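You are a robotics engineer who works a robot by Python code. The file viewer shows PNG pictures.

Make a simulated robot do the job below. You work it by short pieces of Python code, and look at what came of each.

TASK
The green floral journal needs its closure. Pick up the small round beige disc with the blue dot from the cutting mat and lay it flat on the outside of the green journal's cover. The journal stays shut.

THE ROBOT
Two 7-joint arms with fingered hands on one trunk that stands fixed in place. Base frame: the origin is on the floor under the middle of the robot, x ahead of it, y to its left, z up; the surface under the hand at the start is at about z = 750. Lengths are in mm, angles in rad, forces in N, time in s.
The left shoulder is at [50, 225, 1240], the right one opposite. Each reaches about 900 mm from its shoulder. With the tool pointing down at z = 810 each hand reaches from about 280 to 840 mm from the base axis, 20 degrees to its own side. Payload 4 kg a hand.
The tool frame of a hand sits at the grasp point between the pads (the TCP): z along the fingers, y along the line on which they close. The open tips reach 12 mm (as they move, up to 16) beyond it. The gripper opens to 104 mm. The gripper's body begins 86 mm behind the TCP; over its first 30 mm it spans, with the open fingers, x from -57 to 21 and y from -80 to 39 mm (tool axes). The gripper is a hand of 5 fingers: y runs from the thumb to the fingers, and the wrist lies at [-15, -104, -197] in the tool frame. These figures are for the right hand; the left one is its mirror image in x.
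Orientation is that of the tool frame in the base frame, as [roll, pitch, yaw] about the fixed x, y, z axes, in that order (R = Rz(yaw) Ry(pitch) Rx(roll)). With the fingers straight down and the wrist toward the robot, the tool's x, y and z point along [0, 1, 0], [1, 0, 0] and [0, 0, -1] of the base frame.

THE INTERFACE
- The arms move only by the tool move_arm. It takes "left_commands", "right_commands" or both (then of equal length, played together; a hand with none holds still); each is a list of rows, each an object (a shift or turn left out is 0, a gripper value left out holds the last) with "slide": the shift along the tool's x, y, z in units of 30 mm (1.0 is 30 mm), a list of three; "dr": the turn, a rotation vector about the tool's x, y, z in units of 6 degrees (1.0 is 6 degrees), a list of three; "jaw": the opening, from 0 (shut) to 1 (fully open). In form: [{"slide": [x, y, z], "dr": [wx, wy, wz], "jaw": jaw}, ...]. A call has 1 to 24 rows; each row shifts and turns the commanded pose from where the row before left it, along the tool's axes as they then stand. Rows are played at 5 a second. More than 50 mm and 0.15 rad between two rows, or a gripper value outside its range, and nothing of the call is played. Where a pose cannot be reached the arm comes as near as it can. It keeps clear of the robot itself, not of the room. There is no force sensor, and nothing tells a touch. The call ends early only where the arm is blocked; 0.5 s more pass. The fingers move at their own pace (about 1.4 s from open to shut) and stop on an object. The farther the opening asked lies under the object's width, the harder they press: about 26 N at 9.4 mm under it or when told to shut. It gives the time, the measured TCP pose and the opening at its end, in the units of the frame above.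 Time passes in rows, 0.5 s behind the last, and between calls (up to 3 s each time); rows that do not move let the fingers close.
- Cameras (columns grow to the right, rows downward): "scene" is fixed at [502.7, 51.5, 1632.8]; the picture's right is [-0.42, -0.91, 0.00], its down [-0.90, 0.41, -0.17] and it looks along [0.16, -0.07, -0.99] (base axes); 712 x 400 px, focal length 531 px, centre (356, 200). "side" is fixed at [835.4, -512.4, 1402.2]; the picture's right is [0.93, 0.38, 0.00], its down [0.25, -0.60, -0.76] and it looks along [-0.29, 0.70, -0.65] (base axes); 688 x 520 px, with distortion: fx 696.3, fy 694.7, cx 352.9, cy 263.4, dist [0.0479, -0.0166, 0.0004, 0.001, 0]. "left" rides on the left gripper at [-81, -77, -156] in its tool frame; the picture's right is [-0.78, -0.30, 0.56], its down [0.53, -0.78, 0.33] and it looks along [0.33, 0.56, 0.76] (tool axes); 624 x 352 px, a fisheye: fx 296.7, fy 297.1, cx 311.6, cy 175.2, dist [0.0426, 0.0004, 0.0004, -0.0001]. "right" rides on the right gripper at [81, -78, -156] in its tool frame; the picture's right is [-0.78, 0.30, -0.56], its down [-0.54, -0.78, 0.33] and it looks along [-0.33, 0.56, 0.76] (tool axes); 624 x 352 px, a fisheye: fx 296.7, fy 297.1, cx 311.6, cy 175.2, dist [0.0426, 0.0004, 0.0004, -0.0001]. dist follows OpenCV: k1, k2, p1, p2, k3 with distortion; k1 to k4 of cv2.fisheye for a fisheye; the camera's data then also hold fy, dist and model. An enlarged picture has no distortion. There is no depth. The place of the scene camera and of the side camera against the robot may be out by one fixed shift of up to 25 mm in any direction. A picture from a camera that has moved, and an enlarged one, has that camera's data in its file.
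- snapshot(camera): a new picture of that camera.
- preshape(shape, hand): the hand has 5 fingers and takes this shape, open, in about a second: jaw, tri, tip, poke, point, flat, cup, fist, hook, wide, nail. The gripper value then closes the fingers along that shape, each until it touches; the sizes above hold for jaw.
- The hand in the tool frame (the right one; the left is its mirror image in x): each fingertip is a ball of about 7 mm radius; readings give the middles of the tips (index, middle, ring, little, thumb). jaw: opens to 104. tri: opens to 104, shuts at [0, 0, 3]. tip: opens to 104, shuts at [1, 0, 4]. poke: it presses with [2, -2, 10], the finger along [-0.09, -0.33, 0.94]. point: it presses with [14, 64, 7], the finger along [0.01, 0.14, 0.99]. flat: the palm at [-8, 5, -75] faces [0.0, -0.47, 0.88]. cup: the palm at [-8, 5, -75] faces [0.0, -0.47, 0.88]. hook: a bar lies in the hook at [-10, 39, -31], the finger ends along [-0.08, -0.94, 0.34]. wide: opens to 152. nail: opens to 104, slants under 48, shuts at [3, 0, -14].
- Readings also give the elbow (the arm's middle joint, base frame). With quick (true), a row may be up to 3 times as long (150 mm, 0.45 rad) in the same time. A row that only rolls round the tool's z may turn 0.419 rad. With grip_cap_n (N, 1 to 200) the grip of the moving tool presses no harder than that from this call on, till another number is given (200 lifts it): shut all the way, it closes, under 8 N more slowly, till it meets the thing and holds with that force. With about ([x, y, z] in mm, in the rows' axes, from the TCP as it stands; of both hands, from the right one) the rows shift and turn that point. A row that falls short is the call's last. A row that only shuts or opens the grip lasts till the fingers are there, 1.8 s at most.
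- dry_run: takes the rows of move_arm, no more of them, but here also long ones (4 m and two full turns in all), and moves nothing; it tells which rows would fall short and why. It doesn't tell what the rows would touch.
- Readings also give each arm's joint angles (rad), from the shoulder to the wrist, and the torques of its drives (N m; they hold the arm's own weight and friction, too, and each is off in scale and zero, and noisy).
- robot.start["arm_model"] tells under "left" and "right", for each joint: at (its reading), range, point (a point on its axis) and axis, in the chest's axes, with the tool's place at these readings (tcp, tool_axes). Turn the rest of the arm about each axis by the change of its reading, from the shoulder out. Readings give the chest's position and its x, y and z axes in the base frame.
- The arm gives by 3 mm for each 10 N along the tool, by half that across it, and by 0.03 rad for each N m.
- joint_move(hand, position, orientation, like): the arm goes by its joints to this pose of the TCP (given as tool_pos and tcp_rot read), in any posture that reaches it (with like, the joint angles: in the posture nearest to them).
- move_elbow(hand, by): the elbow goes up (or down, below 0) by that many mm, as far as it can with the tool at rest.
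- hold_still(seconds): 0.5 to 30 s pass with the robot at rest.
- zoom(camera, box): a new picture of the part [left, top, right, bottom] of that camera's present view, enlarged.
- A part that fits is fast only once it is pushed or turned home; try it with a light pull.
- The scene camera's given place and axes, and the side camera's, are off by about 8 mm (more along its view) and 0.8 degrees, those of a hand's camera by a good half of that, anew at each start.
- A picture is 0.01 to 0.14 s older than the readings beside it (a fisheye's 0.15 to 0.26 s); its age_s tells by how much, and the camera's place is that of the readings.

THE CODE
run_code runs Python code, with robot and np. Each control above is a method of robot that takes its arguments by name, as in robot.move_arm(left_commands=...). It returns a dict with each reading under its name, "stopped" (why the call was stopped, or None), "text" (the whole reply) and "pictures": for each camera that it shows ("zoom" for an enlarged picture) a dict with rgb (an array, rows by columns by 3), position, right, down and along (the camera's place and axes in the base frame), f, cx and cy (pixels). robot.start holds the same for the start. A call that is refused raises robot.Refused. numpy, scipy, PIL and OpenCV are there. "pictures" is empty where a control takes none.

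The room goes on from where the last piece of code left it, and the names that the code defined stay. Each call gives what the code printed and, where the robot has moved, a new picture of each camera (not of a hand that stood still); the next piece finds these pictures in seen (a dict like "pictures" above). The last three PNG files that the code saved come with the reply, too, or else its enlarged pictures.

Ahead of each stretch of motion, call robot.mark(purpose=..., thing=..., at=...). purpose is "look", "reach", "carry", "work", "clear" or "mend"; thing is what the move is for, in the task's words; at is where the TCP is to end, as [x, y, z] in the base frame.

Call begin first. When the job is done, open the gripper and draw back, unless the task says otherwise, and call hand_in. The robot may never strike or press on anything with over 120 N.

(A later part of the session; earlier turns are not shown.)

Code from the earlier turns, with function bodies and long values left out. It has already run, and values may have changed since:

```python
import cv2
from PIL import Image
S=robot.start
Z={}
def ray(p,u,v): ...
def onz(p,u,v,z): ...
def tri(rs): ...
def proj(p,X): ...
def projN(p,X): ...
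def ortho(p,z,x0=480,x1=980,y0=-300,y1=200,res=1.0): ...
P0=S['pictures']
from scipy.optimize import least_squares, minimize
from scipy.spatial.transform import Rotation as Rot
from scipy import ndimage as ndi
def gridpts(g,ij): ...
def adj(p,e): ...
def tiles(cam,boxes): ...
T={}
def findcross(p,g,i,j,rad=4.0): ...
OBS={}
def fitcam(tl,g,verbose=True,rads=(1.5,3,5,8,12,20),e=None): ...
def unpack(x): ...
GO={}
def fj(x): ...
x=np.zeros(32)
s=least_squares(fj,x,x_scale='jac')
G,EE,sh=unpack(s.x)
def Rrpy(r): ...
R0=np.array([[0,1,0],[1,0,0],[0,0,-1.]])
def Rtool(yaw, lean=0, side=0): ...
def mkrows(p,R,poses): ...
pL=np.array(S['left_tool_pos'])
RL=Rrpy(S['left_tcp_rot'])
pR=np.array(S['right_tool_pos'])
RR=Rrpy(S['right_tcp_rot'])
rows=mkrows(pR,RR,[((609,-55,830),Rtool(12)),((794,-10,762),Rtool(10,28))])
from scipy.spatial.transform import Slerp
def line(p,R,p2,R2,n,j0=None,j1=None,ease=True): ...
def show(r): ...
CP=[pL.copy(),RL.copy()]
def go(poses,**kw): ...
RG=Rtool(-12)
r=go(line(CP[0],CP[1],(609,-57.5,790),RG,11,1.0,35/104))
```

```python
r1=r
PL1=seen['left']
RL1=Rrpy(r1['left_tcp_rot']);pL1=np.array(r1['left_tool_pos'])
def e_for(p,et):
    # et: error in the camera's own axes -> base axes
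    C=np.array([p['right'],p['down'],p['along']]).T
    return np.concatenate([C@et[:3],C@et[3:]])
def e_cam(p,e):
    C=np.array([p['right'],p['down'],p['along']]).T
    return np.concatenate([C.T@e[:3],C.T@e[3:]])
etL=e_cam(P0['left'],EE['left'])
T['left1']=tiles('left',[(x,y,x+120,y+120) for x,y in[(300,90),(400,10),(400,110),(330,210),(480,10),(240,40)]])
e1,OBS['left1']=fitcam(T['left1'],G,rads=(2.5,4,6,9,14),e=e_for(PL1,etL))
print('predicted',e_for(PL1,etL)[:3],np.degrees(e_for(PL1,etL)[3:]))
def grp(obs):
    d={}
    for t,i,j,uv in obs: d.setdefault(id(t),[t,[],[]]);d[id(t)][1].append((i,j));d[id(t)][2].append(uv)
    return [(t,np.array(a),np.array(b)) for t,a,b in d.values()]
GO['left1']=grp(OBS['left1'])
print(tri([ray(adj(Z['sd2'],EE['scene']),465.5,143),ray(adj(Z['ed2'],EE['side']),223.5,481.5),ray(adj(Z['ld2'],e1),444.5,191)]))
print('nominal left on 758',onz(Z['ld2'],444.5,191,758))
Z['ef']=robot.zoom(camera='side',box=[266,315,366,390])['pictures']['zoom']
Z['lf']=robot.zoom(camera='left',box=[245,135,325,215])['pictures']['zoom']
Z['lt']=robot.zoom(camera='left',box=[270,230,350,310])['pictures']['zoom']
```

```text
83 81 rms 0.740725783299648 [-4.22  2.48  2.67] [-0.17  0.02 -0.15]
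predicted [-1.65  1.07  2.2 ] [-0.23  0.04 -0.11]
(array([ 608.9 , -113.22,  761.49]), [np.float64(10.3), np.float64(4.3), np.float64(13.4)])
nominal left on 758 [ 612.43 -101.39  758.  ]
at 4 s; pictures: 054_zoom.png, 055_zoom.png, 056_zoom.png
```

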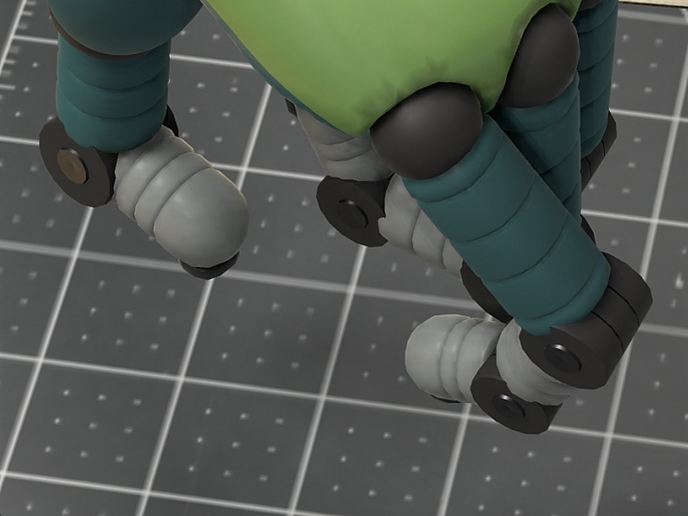

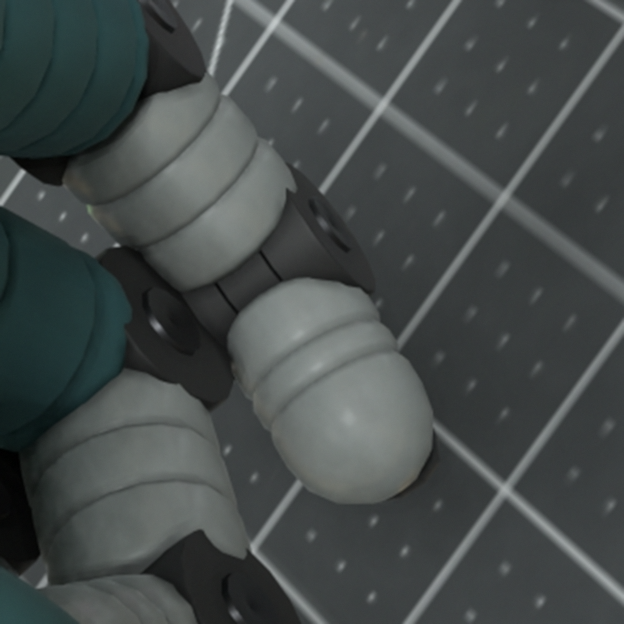

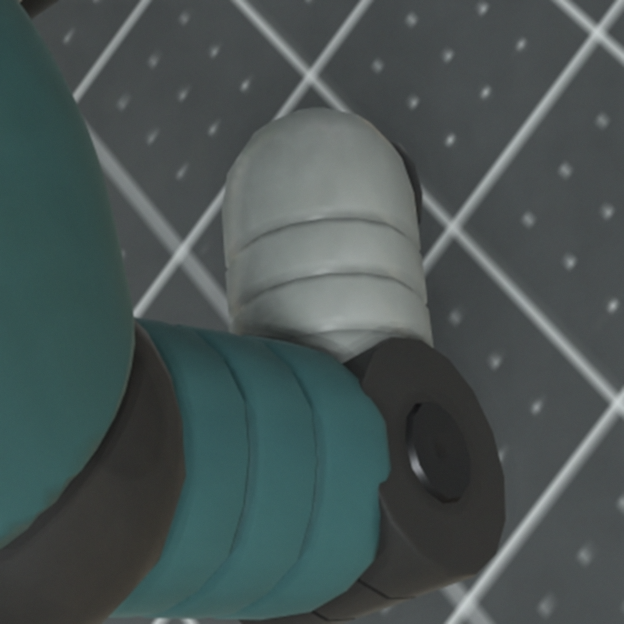

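```python
def bluedot(p,near=None,rad=None):
    a=p['rgb'].astype(int)
    m=(a[...,2]-a[...,0]>90)&(a[...,1]-a[...,0]>45)&(a[...,2]>130)
    lab,n=ndi.label(m)
    out=[]
    for k in range(1,n+1):
        ys,xs=np.nonzero(lab==k)
        if len(xs)>6: out.append((len(xs),xs.mean(),ys.mean()))
    if near is not None: out=[o for o in out if np.hypot(o[1]-near[0],o[2]-near[1])<rad]
    return max(out) if out else None
for it in range(2):
    for c,near in(('scene',(420,200)),('side',(296,420)),('left',(370,195))):
        s_=robot.snapshot(camera=c);p=s_['pictures'][c]
        b=bluedot(p,near,70)
        e={'scene':EE['scene'],'side':EE['side'],'left':e1}[c]
        print(c,s_.get('clock'),p['age_s'],b,None if b is None else onz(adj(p,e),b[1],b[2],758))
        Image.fromarray(p['rgb']).save(c+'.png')
print(onz(adj(Z['sd2'],EE['scene']),465.5,143,758),onz(adj(Z['ed2'],EE['side']),223.5,481.5,758),onz(adj(Z['ld2'],e1),444.5,191,758))
```

```text
scene None 0.058 (10, np.float64(426.2), np.float64(197.5)) [ 610.62 -123.84  758.  ]
side None 0.081 (40, np.float64(293.85), np.float64(422.95)) [ 609.61 -116.43  758.  ]
left None 0.176 (105, np.float64(377.2190476190476), np.float64(194.9904761904762)) [609.64 -99.49 758.  ]
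scene None 0.058 (10, np.float64(426.2), np.float64(197.5)) [ 610.62 -123.84  758.  ]
side None 0.081 (40, np.float64(293.85), np.float64(422.95)) [ 609.61 -116.43  758.  ]
left None 0.176 (104, np.float64(377.24038461538464), np.float64(195.03846153846155)) [609.6  -99.48 758.  ]
[ 609.71 -124.3   758.  ] [ 609.85 -115.85  758.  ] [609.53 -99.44 758.  ]
at 4 s; pictures: scene.png, side.png, left.png
```

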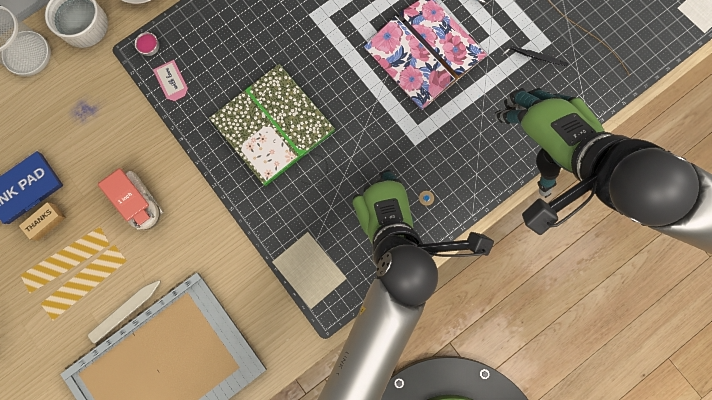

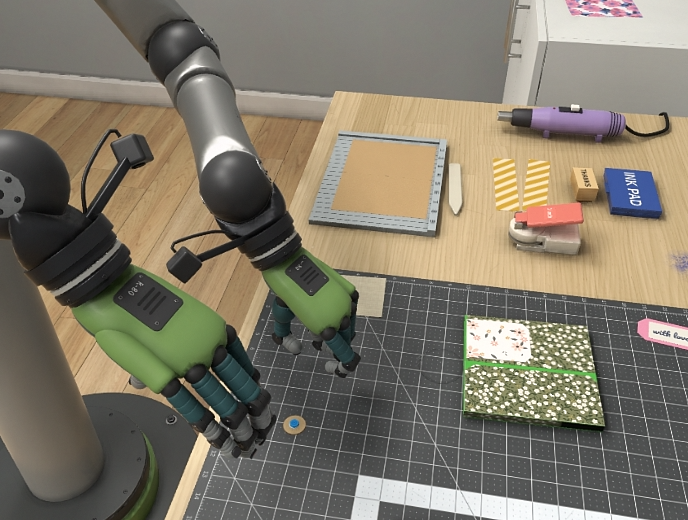

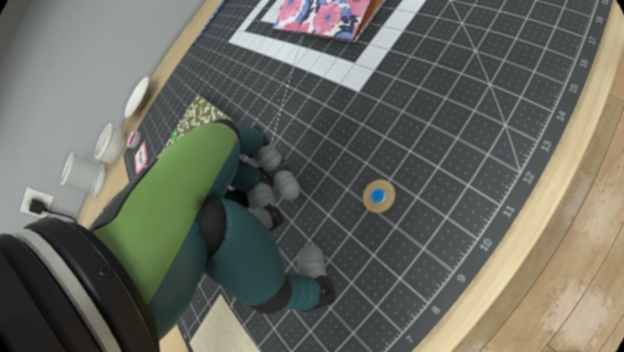

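```python
r=robot.hold_still(seconds=1.0);show(r)
for c,near in(('scene',(440,190)),('side',(290,440)),('left',(400,170))):
    p=robot.snapshot(camera=c)['pictures'][c]
    b=bluedot(p,near,80)
    e={'scene':EE['scene'],'side':EE['side'],'left':e1}[c]
    print(c,p['age_s'],b,None if b is None else onz(adj(p,e),b[1],b[2],758))
```

```text
stopped None clock 5.0
left_tool_pos [607.4, -58.4, 789.5]
left_tcp_rot [3.141, 0.0, 1.365]
left_opening 35.3
left_fingertips [[-1.9, 24.7, -13.8], [9.4, -4.1, -46.9], [24.6, -7.1, -54.9], [36.6, -8.2, -62.4], [-1.3, -24.9, -14.8]]
left_joint angles [0.721, 0.049, -0.988, 1.229, 0.183, -1.136, 0.754]
left_joint torques [16.5, -3.83, 4.8, 6.24, -0.48, 0.46, 0.06]
scene 0.058 (10, np.float64(435.8), np.float64(193.0)) [ 610.76 -141.58  758.  ]
side 0.082 (45, np.float64(283.4), np.float64(441.44444444444446)) [ 609.67 -142.37  758.  ]
left 0.177 (115, np.float64(420.5913043478261), np.float64(153.6086956521739)) [ 609.92 -142.14  758.  ]
at 5 s; pictures: scene, side
```

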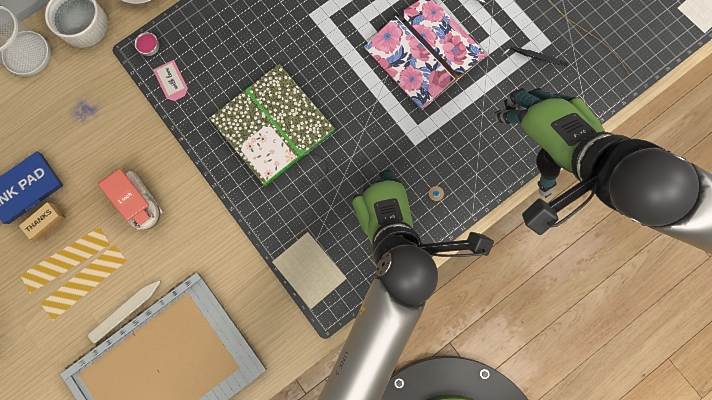

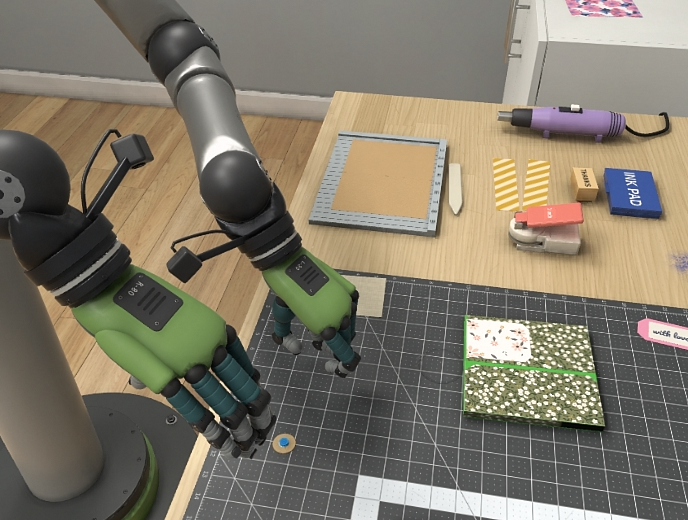

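```python
r2=r
PL2=robot.snapshot(camera='left')['pictures']['left']
T['left2']=tiles('left',[(x,y,x+120,y+120) for x,y in[(300,90),(400,10),(400,110),(330,210),(480,10),(240,40)]])
e2,OBS['left2']=fitcam(T['left2'],G,rads=(4,6,9,14),e=e1)
GO['left2']=grp(OBS['left2'])
Z['ed3']=robot.zoom(camera='side',box=[253,416,313,466])['pictures']['zoom']
Z['ld3']=robot.zoom(camera='left',box=[390,124,450,184])['pictures']['zoom']
Z['sd3']=robot.zoom(camera='scene',box=[406,168,466,218])['pictures']['zoom']
Z['ef']=robot.zoom(camera='side',box=[266,315,366,390])['pictures']['zoom']
Z['lf']=robot.zoom(camera='left',box=[245,135,325,215])['pictures']['zoom']
Z['lt']=robot.zoom(camera='left',box=[270,230,350,310])['pictures']['zoom']
Image.fromarray(Z['ef']['rgb']).resize((1376,1032),Image.BICUBIC).save('ef.png')
Image.fromarray(np.hstack([Z['lf']['rgb'],Z['lt']['rgb']])).save('lf.png')
im=np.zeros((624,624+688+712,3),np.uint8);im[:,:624]=Z['ld3']['rgb'];im[:516,624:1312]=Z['ed3']['rgb'];im[:400,1312:]=Z['sd3']['rgb']
Image.fromarray(im).save('d3.png')
for k in('ld3','ed3','sd3'): print(k,bluedot(Z[k]))
```

```text
85 82 rms 0.7571965625710748 [-4.16  2.69  2.66] [-0.19 -0.   -0.14]
ld3 (10511, np.float64(310.2799923889259), np.float64(317.9243649510037))
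ed3 (6217, np.float64(350.90622486729933), np.float64(264.2760173717227))
sd3 (1698, np.float64(359.2773851590106), np.float64(203.10306242638399))
at 5 s; pictures: ef.png, lf.png
```

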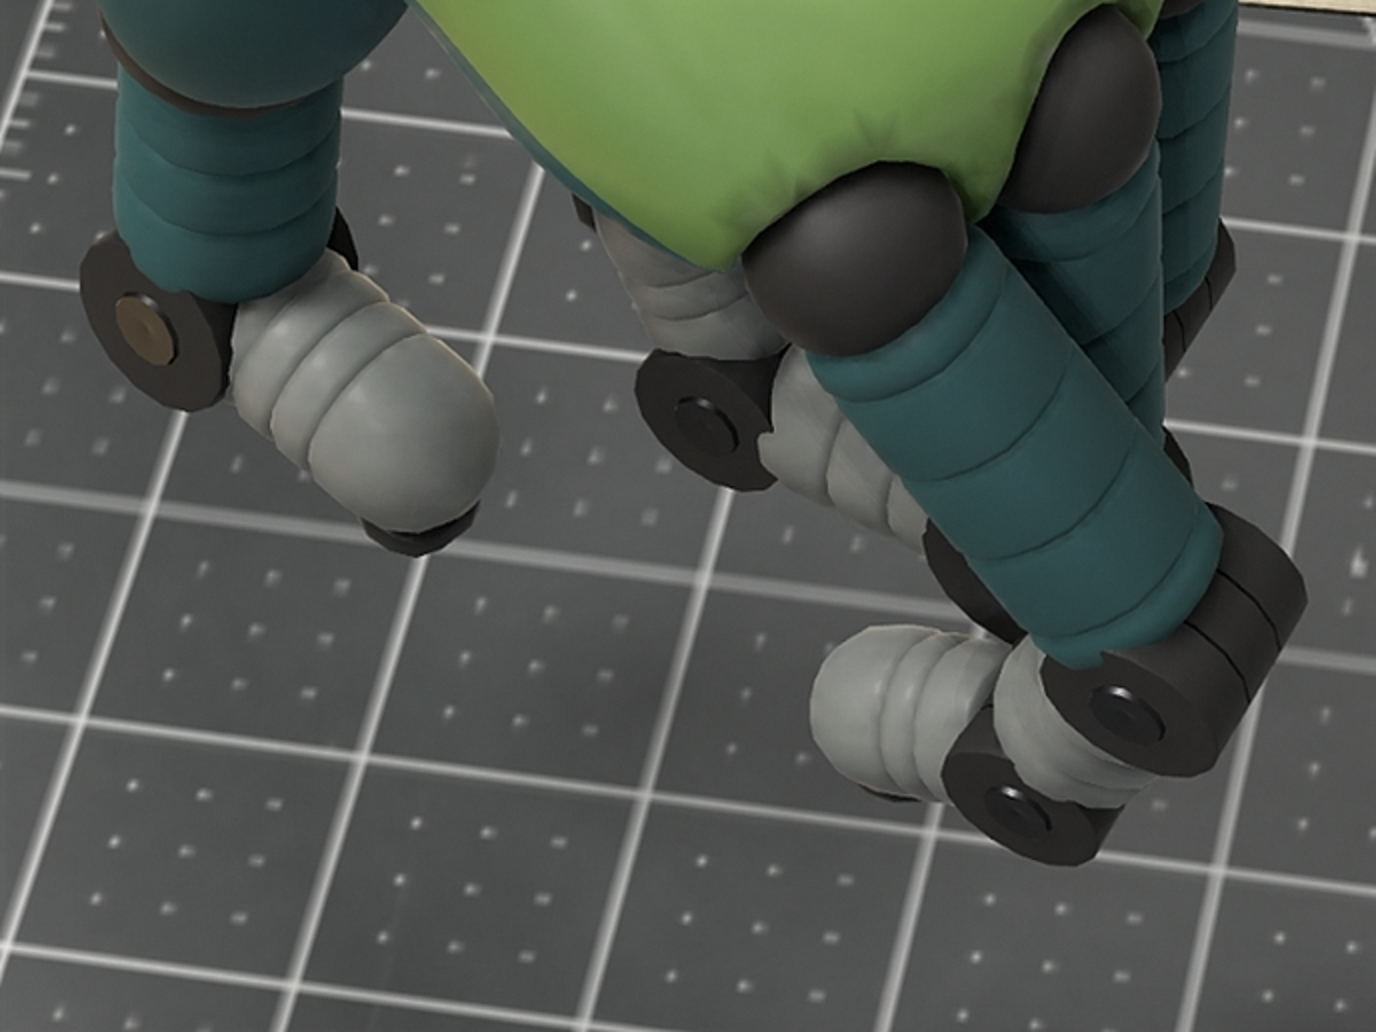

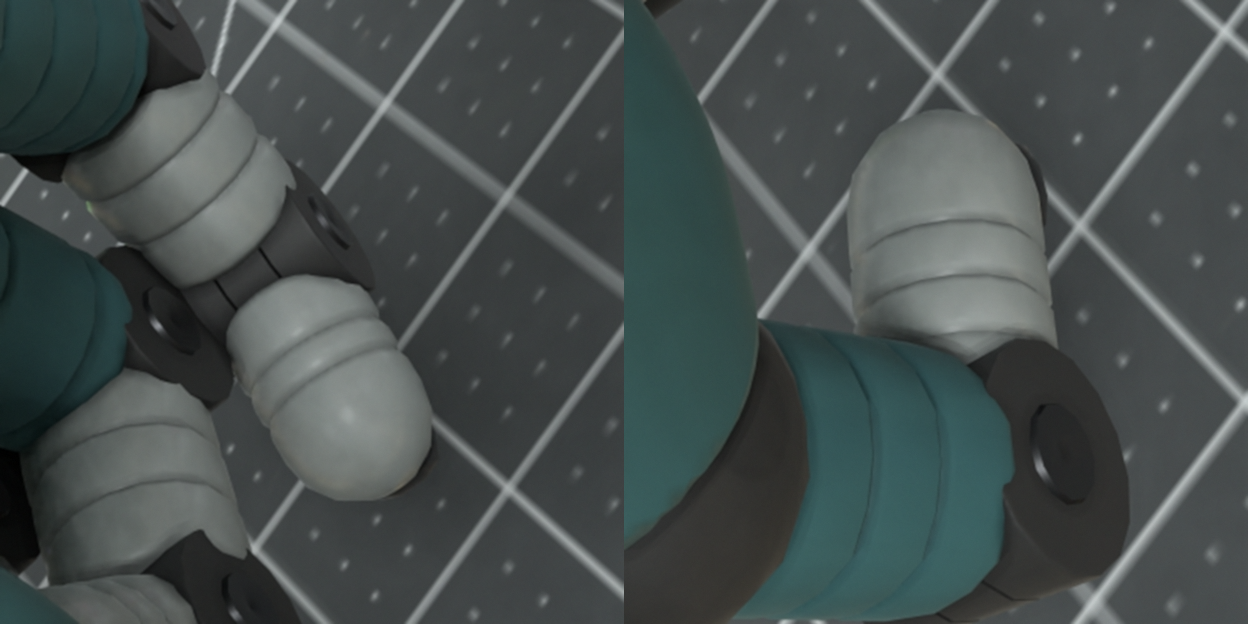

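```python
EF=adj(Z['ef'],EE['side']);LF=adj(Z['lf'],e2);LT=adj(Z['lt'],e2)
R2=Rrpy(r2['left_tcp_rot']);p2=np.array(r2['left_tool_pos'])
pts={'thumb tip':((407/2,440/2),LT,(945-624,205)),'index tip':((888/2,708/2),LF,(352,421)),
     'thumb knuckle face':((145/2,330/2),LT,(1063-624,452)),'index DIP face':((1018/2,810/2),LF,(330,222))}
for k,(a,p,b) in pts.items():
    X,res=tri([ray(EF,*a),ray(p,*b)]);print(k,X,res,'tool',R2.T@(X-p2))
print(r2['left_fingertips'][0],r2['left_fingertips'][4])
# radii
for k,rp,p,X in(('thumb',92/2,EF,(585,-55,804)),('index',78/2,EF,(630,-65,803))):
    print(k,rp/p['f']*((np.array(X)-p['position'])@p['along']))
print('disc',tri([ray(adj(Z['ld3'],e2),310,317),ray(adj(Z['ed3'],EE['side']),350.5,258),ray(adj(Z['sd3'],EE['scene']),359.3,203)]))
# joint fit with both left views
def fj2(x):
    g,e,sh=unpack(x[:32]);r=[fj(x[:32])]
    et=e_cam(P0['left'],e['left'])
    ee=e_for(PL2,et)+x[32:38]
    for t,ij,uv in GO['left2']: r.append(((projN(adj(t,ee),gridpts(g,ij))-uv)/t['f']*2000/0.8).ravel())
    r+=[x[32:35]/0.5,x[35:38]/0.001]
    return np.concatenate(r)
s2=least_squares(fj2,np.concatenate([s.x if hasattr(s,'x') else x,np.zeros(6)]),x_scale='jac')
print(s2.x[:5],np.degrees(s2.x[3]),s2.x[32:35],np.degrees(s2.x[35:]),np.sqrt(np.diag(np.linalg.inv(s2.jac.T@s2.jac)))[:5])
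print(unpack(s2.x[:32])[1])
```

```text
thumb tip [583.36 -52.01 805.75] [np.float64(0.0), np.float64(0.0)] tool [  1.34 -24.83 -16.27]
index tip [631.65 -62.67 805.13] [np.float64(0.2), np.float64(0.2)] tool [  0.78  24.62 -15.61]
thumb knuckle face [560.19 -53.35 811.02] [np.float64(0.0), np.float64(0.0)] tool [ -4.71 -47.23 -21.55]
index DIP face [646.74 -71.7  808.86] [np.float64(0.1), np.float64(0.1)] tool [ -4.98  41.24 -19.33]
[-1.9, 24.7, -13.8] [-1.3, -24.9, -14.8]
thumb 7.62001342753018
index 6.305081183858703
disc (array([ 609.63, -142.08,  758.27]), [np.float64(0.3), np.float64(0.2), np.float64(0.1)])
[596.98 -41.63 752.57   0.23  25.37] 13.038501833225341 [-0.63  0.34 -0.23] [ 0.04 -0.04 -0.03] [1.75 1.83 2.   0.   0.04]
{'scene': array([  8.37, -18.21,  -6.08,   0.01,  -0.01,   0.  ]), 'side': array([ 13.34, -14.17,  -1.49,  -0.  ,  -0.  ,   0.  ]), 'left': array([-3.61, -0.78,  2.3 , -0.  , -0.  ,  0.  ]), 'right': array([ 1.63, -2.71, -2.19,  0.01,  0.01,  0.01])}
at 5 s; pictures: none, as the robot has not moved
```

```python
OFF=np.array([-0.5,-2.8,-1.6])   # mat-fit frame -> robot readings
CP[0]=p2.copy();CP[1]=R2.copy()
RG=Rtool(-32)
D=np.array([609.5,-144.9,752.1])
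tg=D-RG@np.array([-2.2,0,0]);tg[2]=756
print(tg)
po=line(CP[0],CP[1],tg,RG,6)
# stay high a little longer
po=[(np.array([q[0][0],q[0][1],z]),q[1],None) for q,z in zip(po,(788,784,777,768,760,756))]
print(robot.dry_run(left_commands=mkrows(CP[0],CP[1],po))['text'])
robot.mark(purpose='reach',thing='small round beige disc with the blue dot',at=[float(tg[0]),float(tg[1]),745])
r3=go(po)
```

```text
[ 610.67 -143.03  756.  ]
every row is in reach
left fingertips at the last pose, as now bent (base frame): [[632.0, -159.0, 771.0], [613.0, -134.0, 804.0], [619.0, -119.0, 812.0], [625.0, -108.0, 819.0], [590.0, -131.0, 772.0]]
stopped None clock 6.5
left_tool_pos [611.4, -143.4, 757.5]
left_tcp_rot [3.141, -0.004, 1.011]
left_opening 35.3
left_fingertips [[-1.9, 24.7, -13.8], [9.4, -4.1, -46.9], [24.6, -7.1, -54.9], [36.6, -8.2, -62.4], [-1.3, -24.9, -14.8]]
left_joint angles [0.888, -0.096, -1.251, 0.869, 0.513, -0.803, 0.504]
left_joint torques [16.94, -5.31, 5.2, 5.31, -0.18, 0.7, -0.01]
at 6 s; pictures: scene, left, side
```

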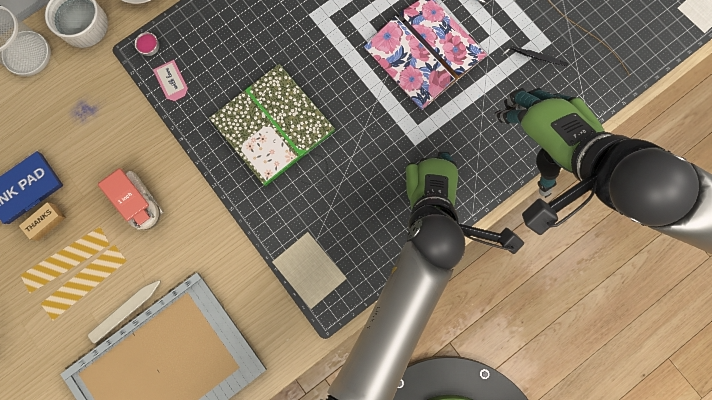

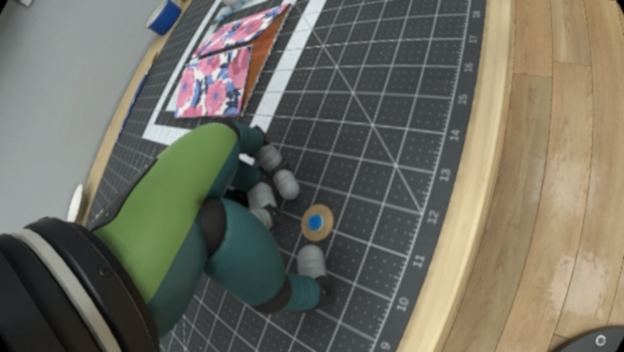

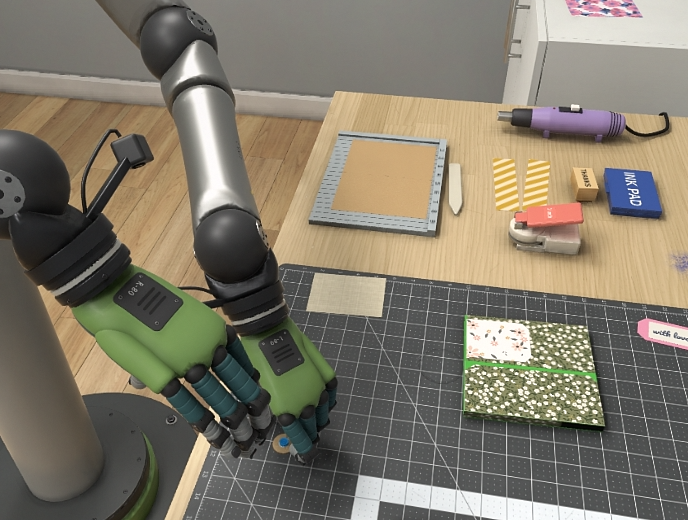

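```python
def camfit(boxes,e0=None,rads=(5,8,12)):
    tl=tiles('left',boxes)
    e0=e_for(tl[0],e_cam(PL2,e2)) if e0 is None else e0
    return fitcam(tl,G,rads=rads,e=e0)[0],e0
BX=[(x,y,x+110,y+110) for x,y in[(290,90),(330,10),(330,150),(330,230),(250,0)]]
e3,e30=camfit(BX);print('pred',e30[:3],np.degrees(e30[3:]))
Z['l4']=robot.zoom(camera='left',box=[255,160,365,290])['pictures']['zoom']
Z['e4']=robot.zoom(camera='side',box=[253,416,323,476])['pictures']['zoom']
# tips in the left camera's own frame (from the triangulation before)
def toC(p,X): return np.array([p['right'],p['down'],p['along']])@(np.array(X)-p['position'])
def frC(p,c): return np.array([p['right'],p['down'],p['along']]).T@c+p['position']
tipsC=[toC(LT,(583.36,-52.01,805.75)),toC(LF,(631.65,-62.67,805.13))]
L4=adj(Z['l4'],e3);tp=[frC(L4,c) for c in tipsC];print(tp,(tp[0]+tp[1])/2)
b=bluedot(Z['l4']);print(b,onz(L4,b[1],b[2],758))
b=bluedot(Z['e4']);print(b,onz(adj(Z['e4'],EE['side']),b[1],b[2],757.5))
im=Z['l4']['rgb'].copy()
for X in tp: cv2.circle(im,tuple(int(v) for v in projN(L4,X)),4,(255,0,0),-1)
m=(tp[0]+tp[1])/2;m[2]=758.2;cv2.circle(im,tuple(int(v) for v in projN(L4,m)),3,(255,0,0),-1)
Image.fromarray(im).save('l4.png')
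im=Z['e4']['rgb'].copy()
for X in tp: cv2.circle(im,tuple(int(v) for v in projN(adj(Z['e4'],EE['side']),X)),4,(255,0,0),-1)
Image.fromarray(im).save('e4.png')
```

```text
34 32 rms 0.7275532140499488 [-4.55  3.92  3.88] [-0.03  0.54  0.57]
pred [-2.99  3.96  2.65] [-0.18  0.07 -0.14]
[array([ 587.82, -126.4 ,  773.9 ]), array([ 629.78, -152.57,  773.05])] [ 608.8  -139.49  773.47]
(3471, np.float64(336.1305099394987), np.float64(286.4197637568424)) [ 609.39 -142.32  758.  ]
(4465, np.float64(306.7744680851064), np.float64(221.3290033594625)) [ 609.88 -142.22  757.5 ]
at 6 s; pictures: l4.png, e4.png
```

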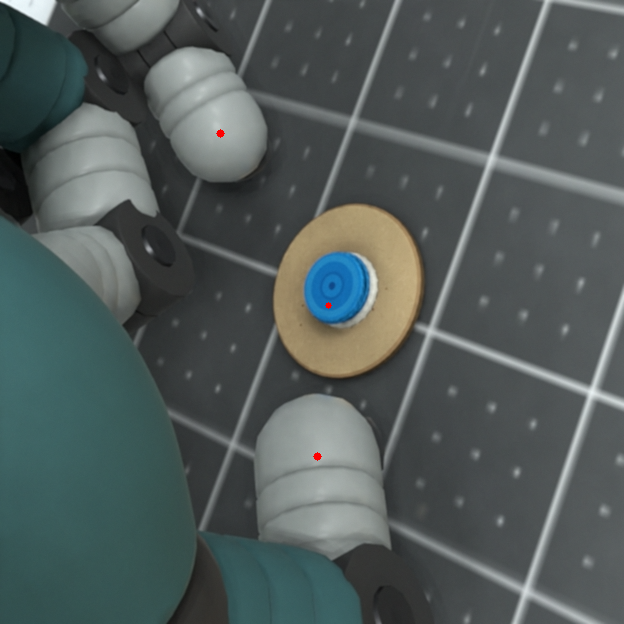

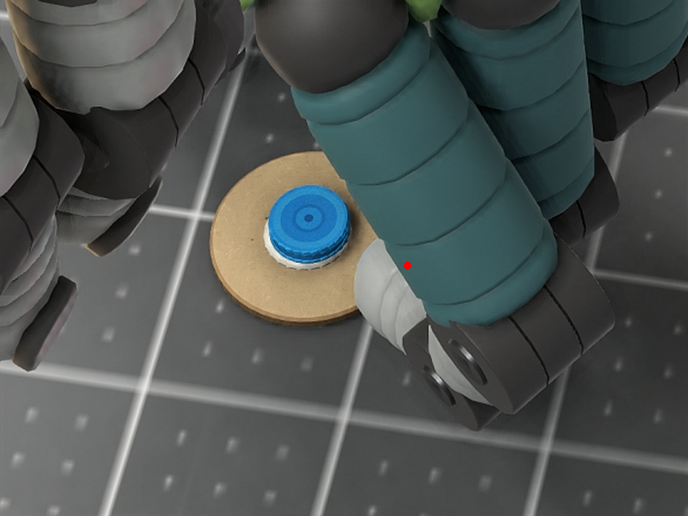

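```python
tg2=CP[0]+np.array([0,0,-7.0])
r4=go([(CP[0]+[0,0,-4],RG,None),(tg2,RG,None),(tg2,RG,None)])
def check(r,rad_z=758):
    e,e0=camfit(BX);print('pred',e0[:3],np.degrees(e0[3:]))
    l=robot.zoom(camera='left',box=[255,160,355,290])['pictures']['zoom']
    s_=robot.zoom(camera='side',box=[253,416,323,476])['pictures']['zoom']
    L=adj(l,e);tp=[frC(L,c) for c in tipsC];print('cam tips',tp,(tp[0]+tp[1])/2)
    R=Rrpy(r['left_tcp_rot']);p=np.array(r['left_tool_pos'])
    tr=[p+R@np.array(v)-OFF for v in((-1.5,-24.8,-14.7),(-2.0,24.6,-14.0))];print('reading tips',tr,(tr[0]+tr[1])/2)
    b=bluedot(l);print(b,onz(L,b[1],b[2],757.7))
    im=l['rgb'].copy()
    for X in tp: cv2.circle(im,tuple(int(v) for v in projN(L,X)),4,(255,0,0),-1)
    m=(tp[0]+tp[1])/2;m[2]=758.2;cv2.circle(im,tuple(int(v) for v in projN(L,m)),3,(255,0,0),-1)
    Image.fromarray(im).save('l4.png')
    im=s_['rgb'].copy();A=adj(s_,EE['side'])
    for XX,col in((tp,(255,0,0)),(tr,(255,255,0))):
        cv2.circle(im,tuple(int(v) for v in projN(A,XX[1])),int(6.4*A['f']/800),col,1)
    Image.fromarray(im).save('e4.png')
    return e
e4=check(r4)
```

```text
stopped None clock 7.5
left_tool_pos [611.2, -141.9, 750.6]
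left_tcp_rot [3.139, -0.002, 1.012]
left_opening 35.3
left_fingertips [[-1.9, 24.7, -13.8], [9.4, -4.1, -46.9], [24.6, -7.1, -54.9], [36.6, -8.2, -62.4], [-1.3, -24.9, -14.8]]
left_joint angles [0.916, -0.096, -1.33, 0.841, 0.559, -0.761, 0.546]
left_joint torques [17.83, -5.21, 4.75, 5.3, -0.38, 0.58, 0.1]
31 29 rms 0.7194454611496448 [-3.3   3.47  2.81] [-0.13  0.1  -0.06]
pred [-3.    3.95  2.65] [-0.18  0.06 -0.14]
cam tips [array([ 589.81, -129.18,  766.19]), array([ 631.55, -155.72,  765.67])] [ 610.68 -142.45  765.93]
reading tips [array([ 589.83, -127.23,  766.83]), array([ 631.45, -153.84,  766.26])] [ 610.64 -140.54  766.55]
(3473, np.float64(328.3495536999712), np.float64(300.021883098186)) [ 609.72 -142.27  757.7 ]
at 7 s; pictures: scene, left, side, l4.png, e4.png
```

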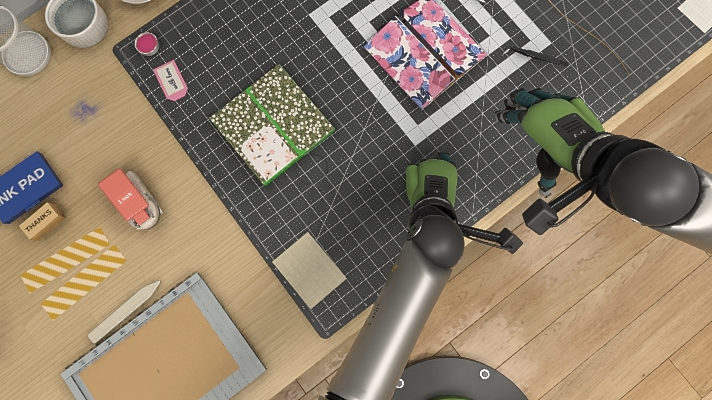

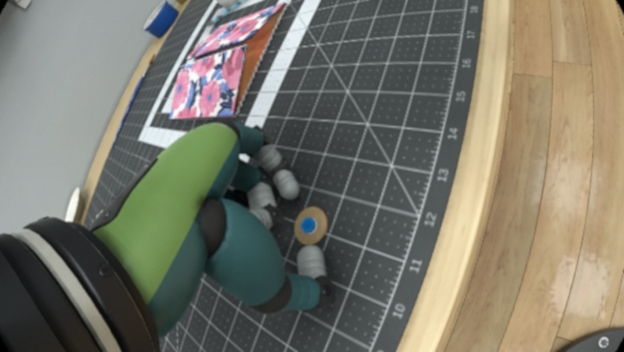

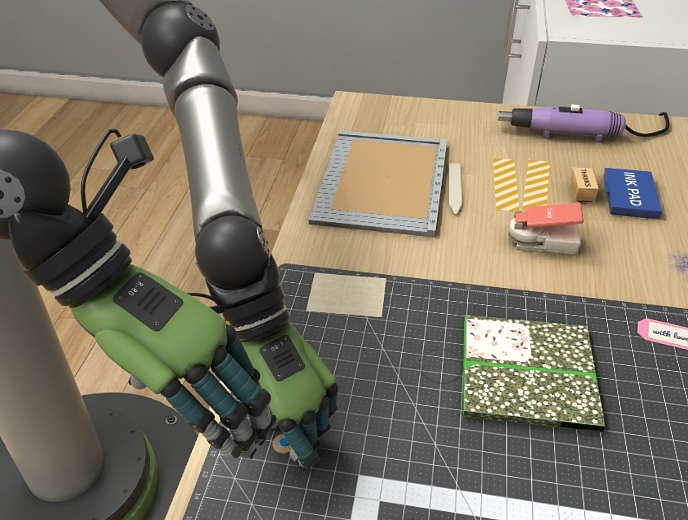

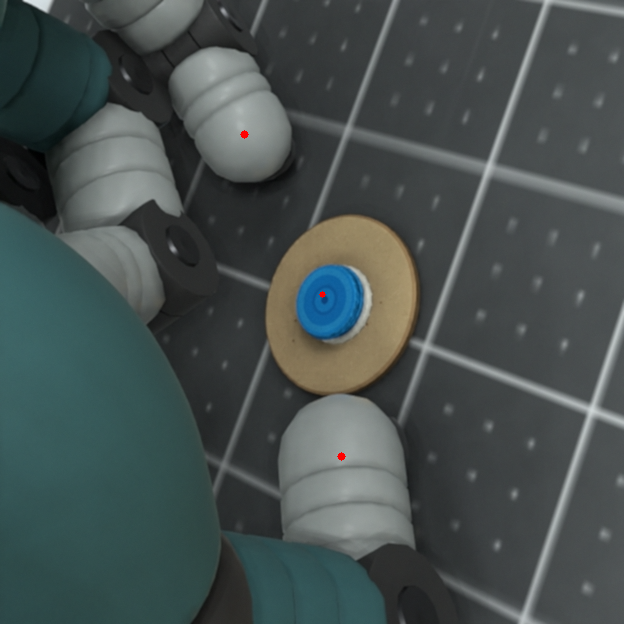

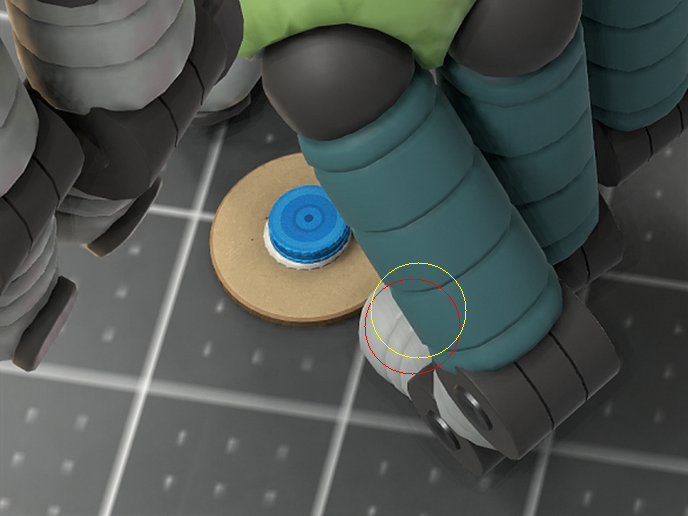

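```python
tg3=CP[0]+np.array([-0.9,0.2,-5.6])
r5=go([(CP[0]+[-0.9,0.2,-3.2],RG,None),(tg3,RG,None),(tg3,RG,None)])
print(tg3)
e5=check(r5)
```

```text
stopped None clock 8.3
left_tool_pos [611.1, -142.7, 744.9]
left_tcp_rot [-3.14, 0.0, 1.012]
left_opening 35.5
left_fingertips [[-2.3, 24.1, -14.7], [9.4, -4.1, -46.9], [24.6, -7.1, -54.9], [36.6, -8.2, -62.4], [-1.4, -26.3, -14.6]]
left_joint angles [0.934, -0.103, -1.375, 0.813, 0.597, -0.738, 0.557]
left_joint torques [16.67, -4.96, 4.47, 3.95, 0.04, 0.5, 0.02]
[ 609.77 -142.83  743.4 ]
28 26 rms 0.64815805707869 [-3.74  3.95  2.28] [-0.31 -0.21 -0.11]
pred [-2.98  3.95  2.67] [-0.18  0.07 -0.14]
cam tips [array([ 589.32, -128.84,  761.67]), array([ 631.02, -155.43,  761.21])] [ 610.17 -142.13  761.44]
reading tips [array([ 589.8 , -128.04,  761.24]), array([ 631.42, -154.65,  760.46])] [ 610.61 -141.34  760.85]
(3732, np.float64(308.5144694533762), np.float64(289.87406216505894)) [ 609.66 -142.24  757.7 ]
at 8 s; pictures: scene, left, side, l4.png, e4.png
```

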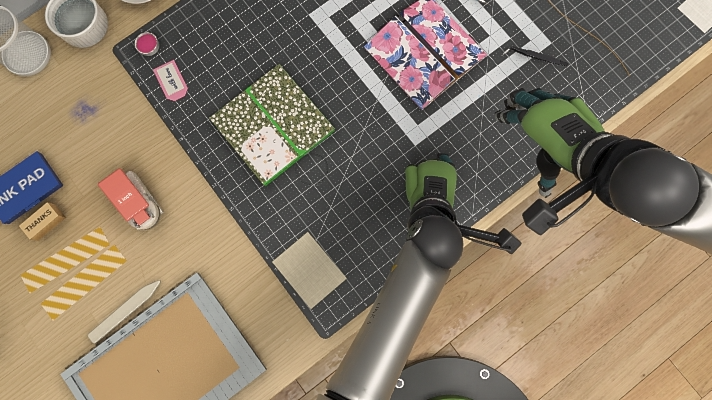

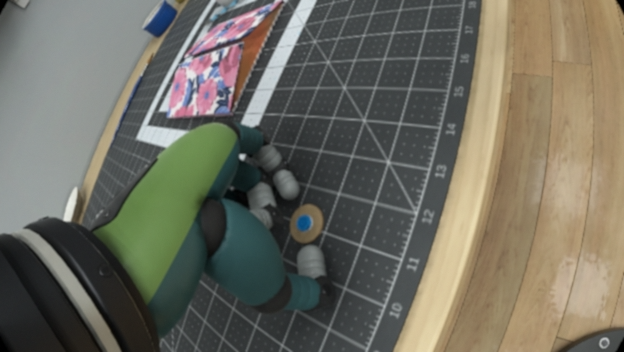

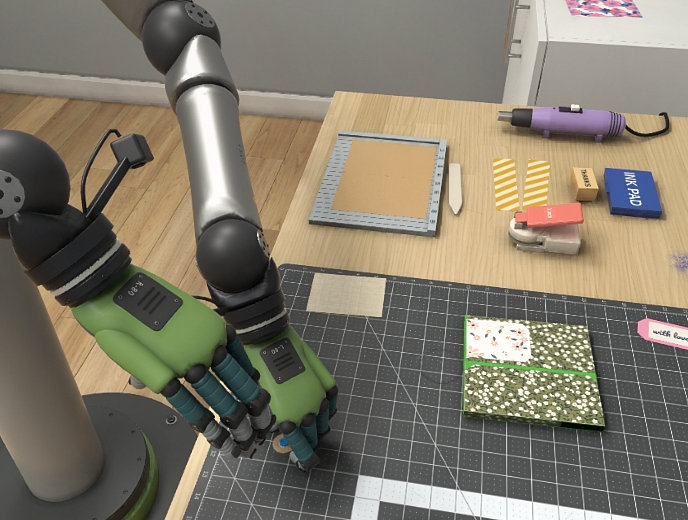

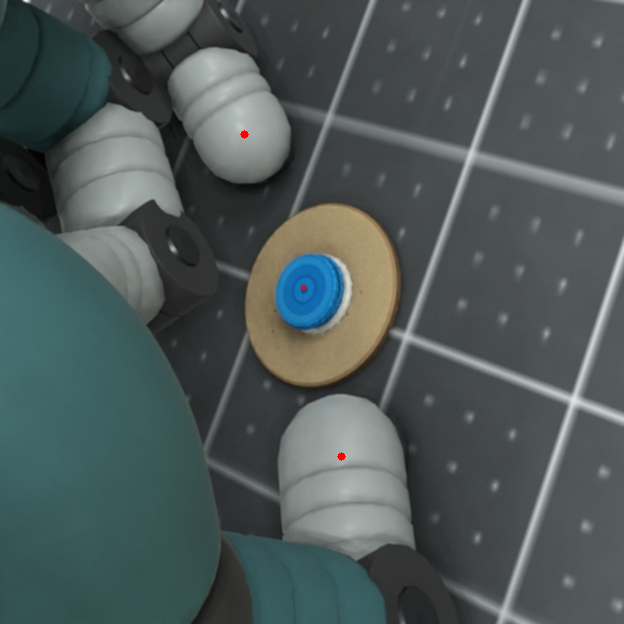

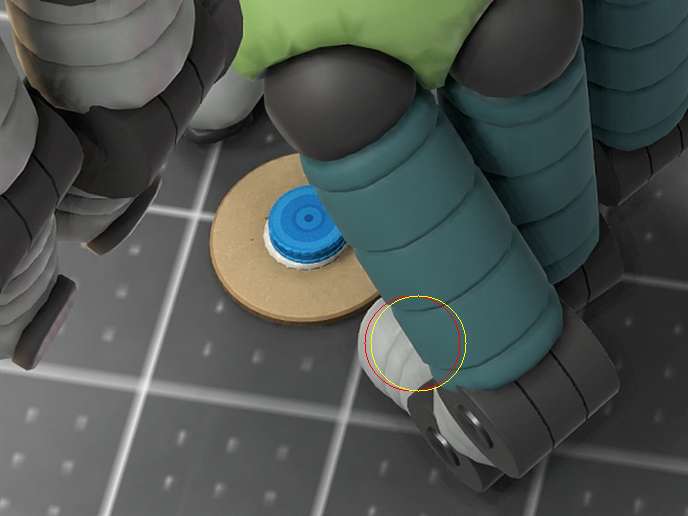

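```python
r6=go([(CP[0],RG,0.0)],grip_cap_n=5)
Z['l6']=robot.zoom(camera='left',box=[255,165,355,285])['pictures']['zoom']
Z['e6']=robot.zoom(camera='side',box=[253,416,323,476])['pictures']['zoom']
```

```text
stopped None clock 9.0
left_tool_pos [611.1, -143.0, 744.9]
left_tcp_rot [-3.14, 0.0, 1.013]
left_opening 26.0
left_fingertips [[-2.3, 17.2, -14.3], [9.4, -4.1, -46.9], [24.6, -7.1, -54.9], [36.6, -8.2, -62.4], [-2.4, -20.3, -15.9]]
left_joint angles [0.934, -0.103, -1.374, 0.812, 0.597, -0.738, 0.557]
left_joint torques [16.55, -4.1, 4.11, 3.38, -0.07, 0.17, -0.04]
at 9 s; pictures: scene, left, side, 110_zoom.png, 111_zoom.png
```

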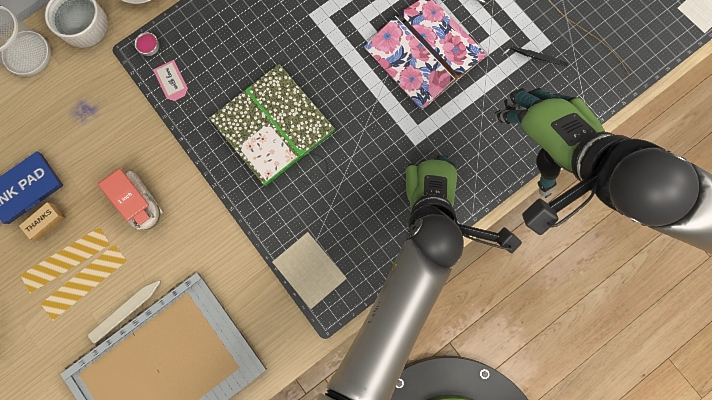

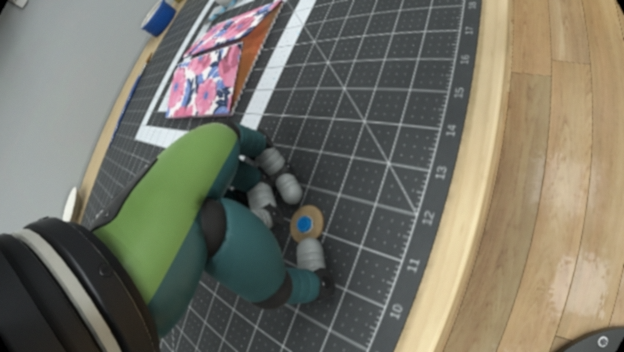

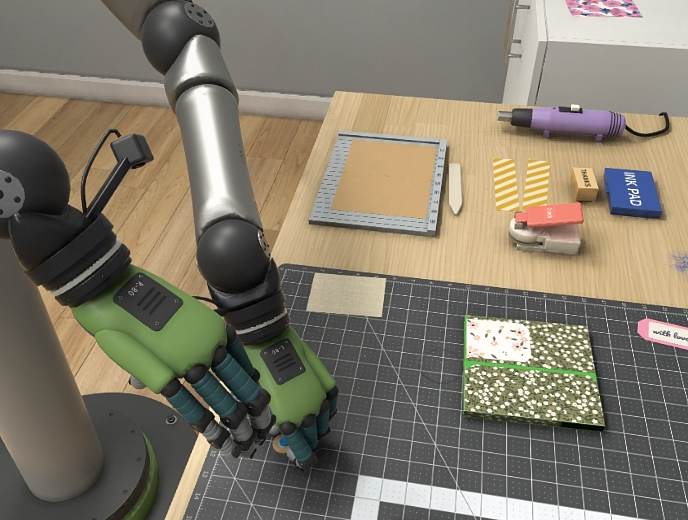

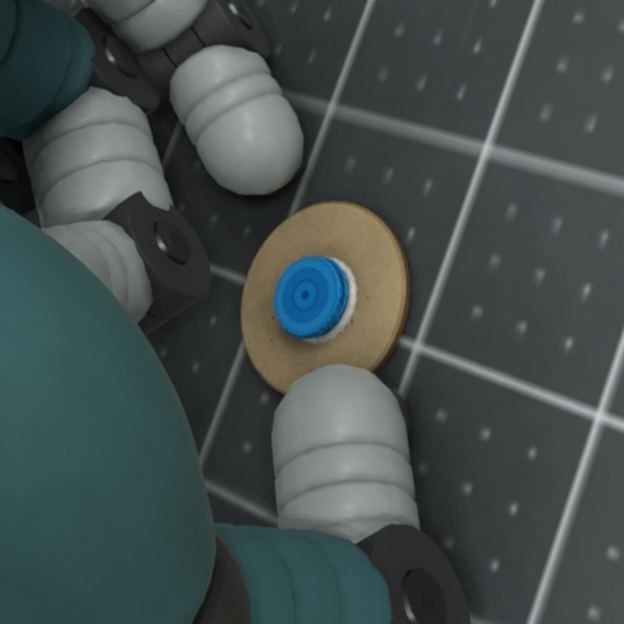

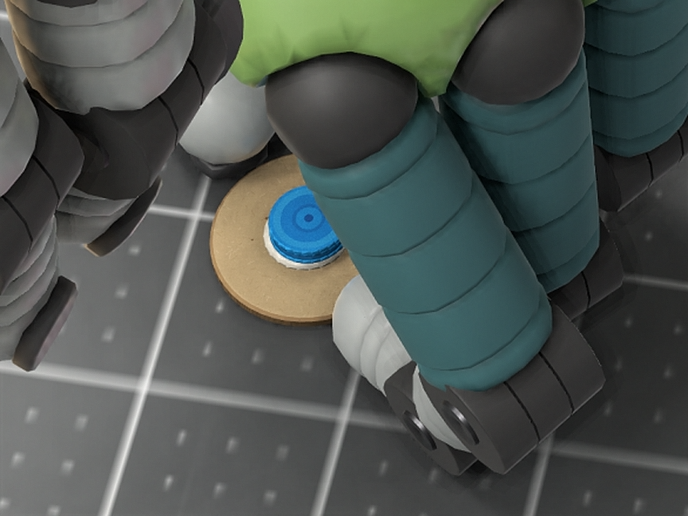

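```python
r6=robot.hold_still(seconds=1.2);show(r6)
Z['l6']=robot.zoom(camera='left',box=[255,165,355,285])['pictures']['zoom']
Z['e6']=robot.zoom(camera='side',box=[253,416,323,476])['pictures']['zoom']
```

```text
stopped None clock 10.2
left_tool_pos [610.9, -142.3, 745.1]
left_tcp_rot [-3.141, 0.002, 1.012]
left_opening 19.5
left_fingertips [[-2.7, 17.6, -13.5], [8.7, -4.7, -54.4], [25.3, -7.3, -61.6], [35.9, -7.9, -65.9], [-3.2, -18.6, -15.9]]
left_joint angles [0.932, -0.101, -1.374, 0.817, 0.597, -0.738, 0.557]
left_joint torques [15.86, -3.2, 3.59, 3.9, -0.06, 0.25, -0.04]
at 10 s; pictures: scene, left, side, 114_zoom.png, 115_zoom.png
```

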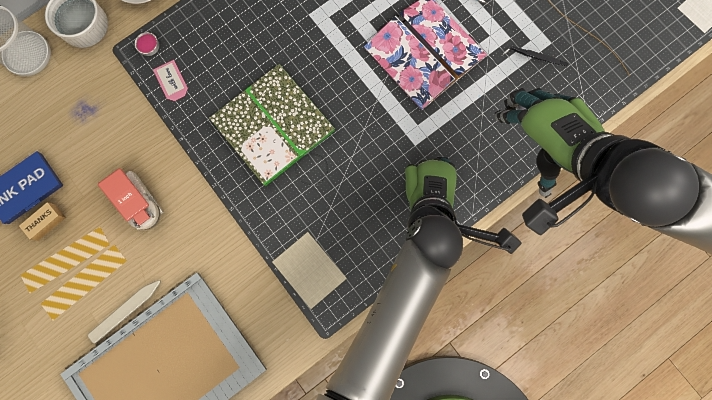

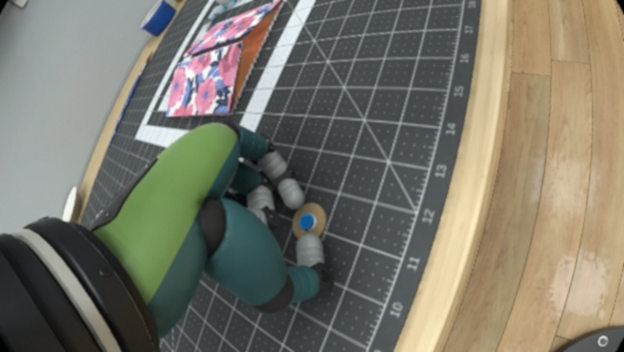

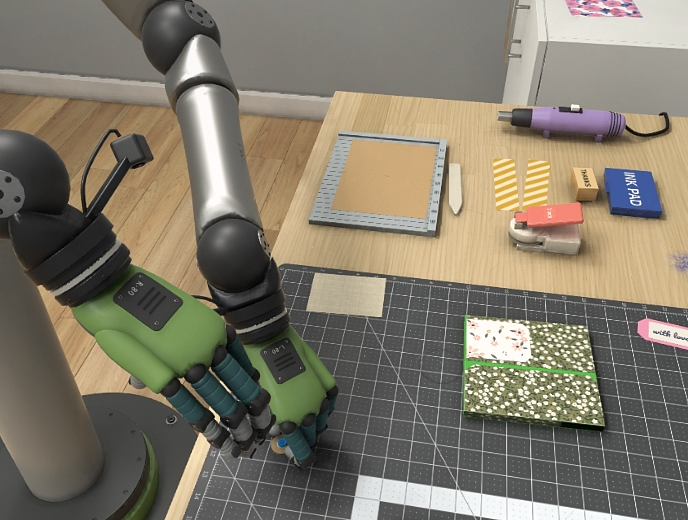

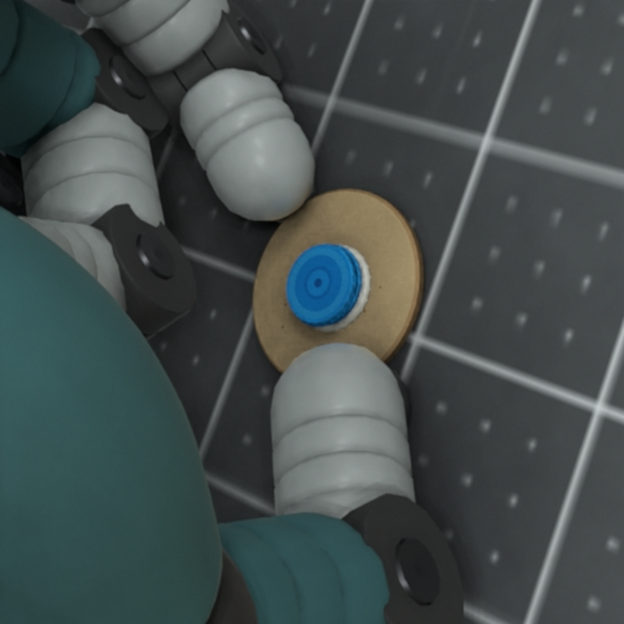

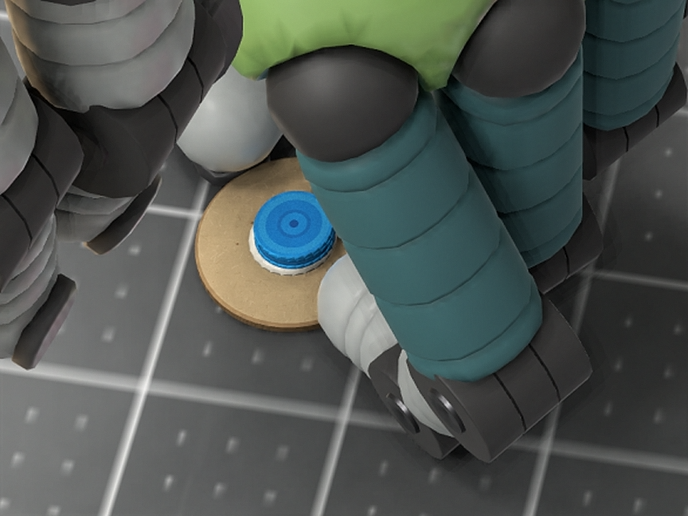

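```python
robot.mark(purpose='carry',thing='small round beige disc with the blue dot',at=[776,86,762])
b0=CP[0].copy()
r7=go([(b0+[0,0,z],RG,None) for z in (5,12,20,28,36,42)])
Z['l7']=robot.zoom(camera='left',box=[255,165,355,285])['pictures']['zoom']
Z['e7']=robot.zoom(camera='side',box=[245,385,325,455])['pictures']['zoom']
```

```text
stopped None clock 11.9
left_tool_pos [610.7, -143.1, 786.7]
left_tcp_rot [-3.138, 0.0, 1.01]
left_opening 18.3
left_fingertips [[-3.8, 17.2, -12.5], [9.5, -3.0, -53.5], [25.3, -6.1, -61.2], [35.7, -7.0, -67.7], [-2.5, -17.8, -15.0]]
left_joint angles [1.052, -0.04, -1.515, 0.958, 0.698, -0.796, 0.682]
left_joint torques [17.93, -4.36, 5.68, 3.27, -0.18, 0.63, -0.03]
at 12 s; pictures: scene, left, side, 118_zoom.png, 119_zoom.png
```

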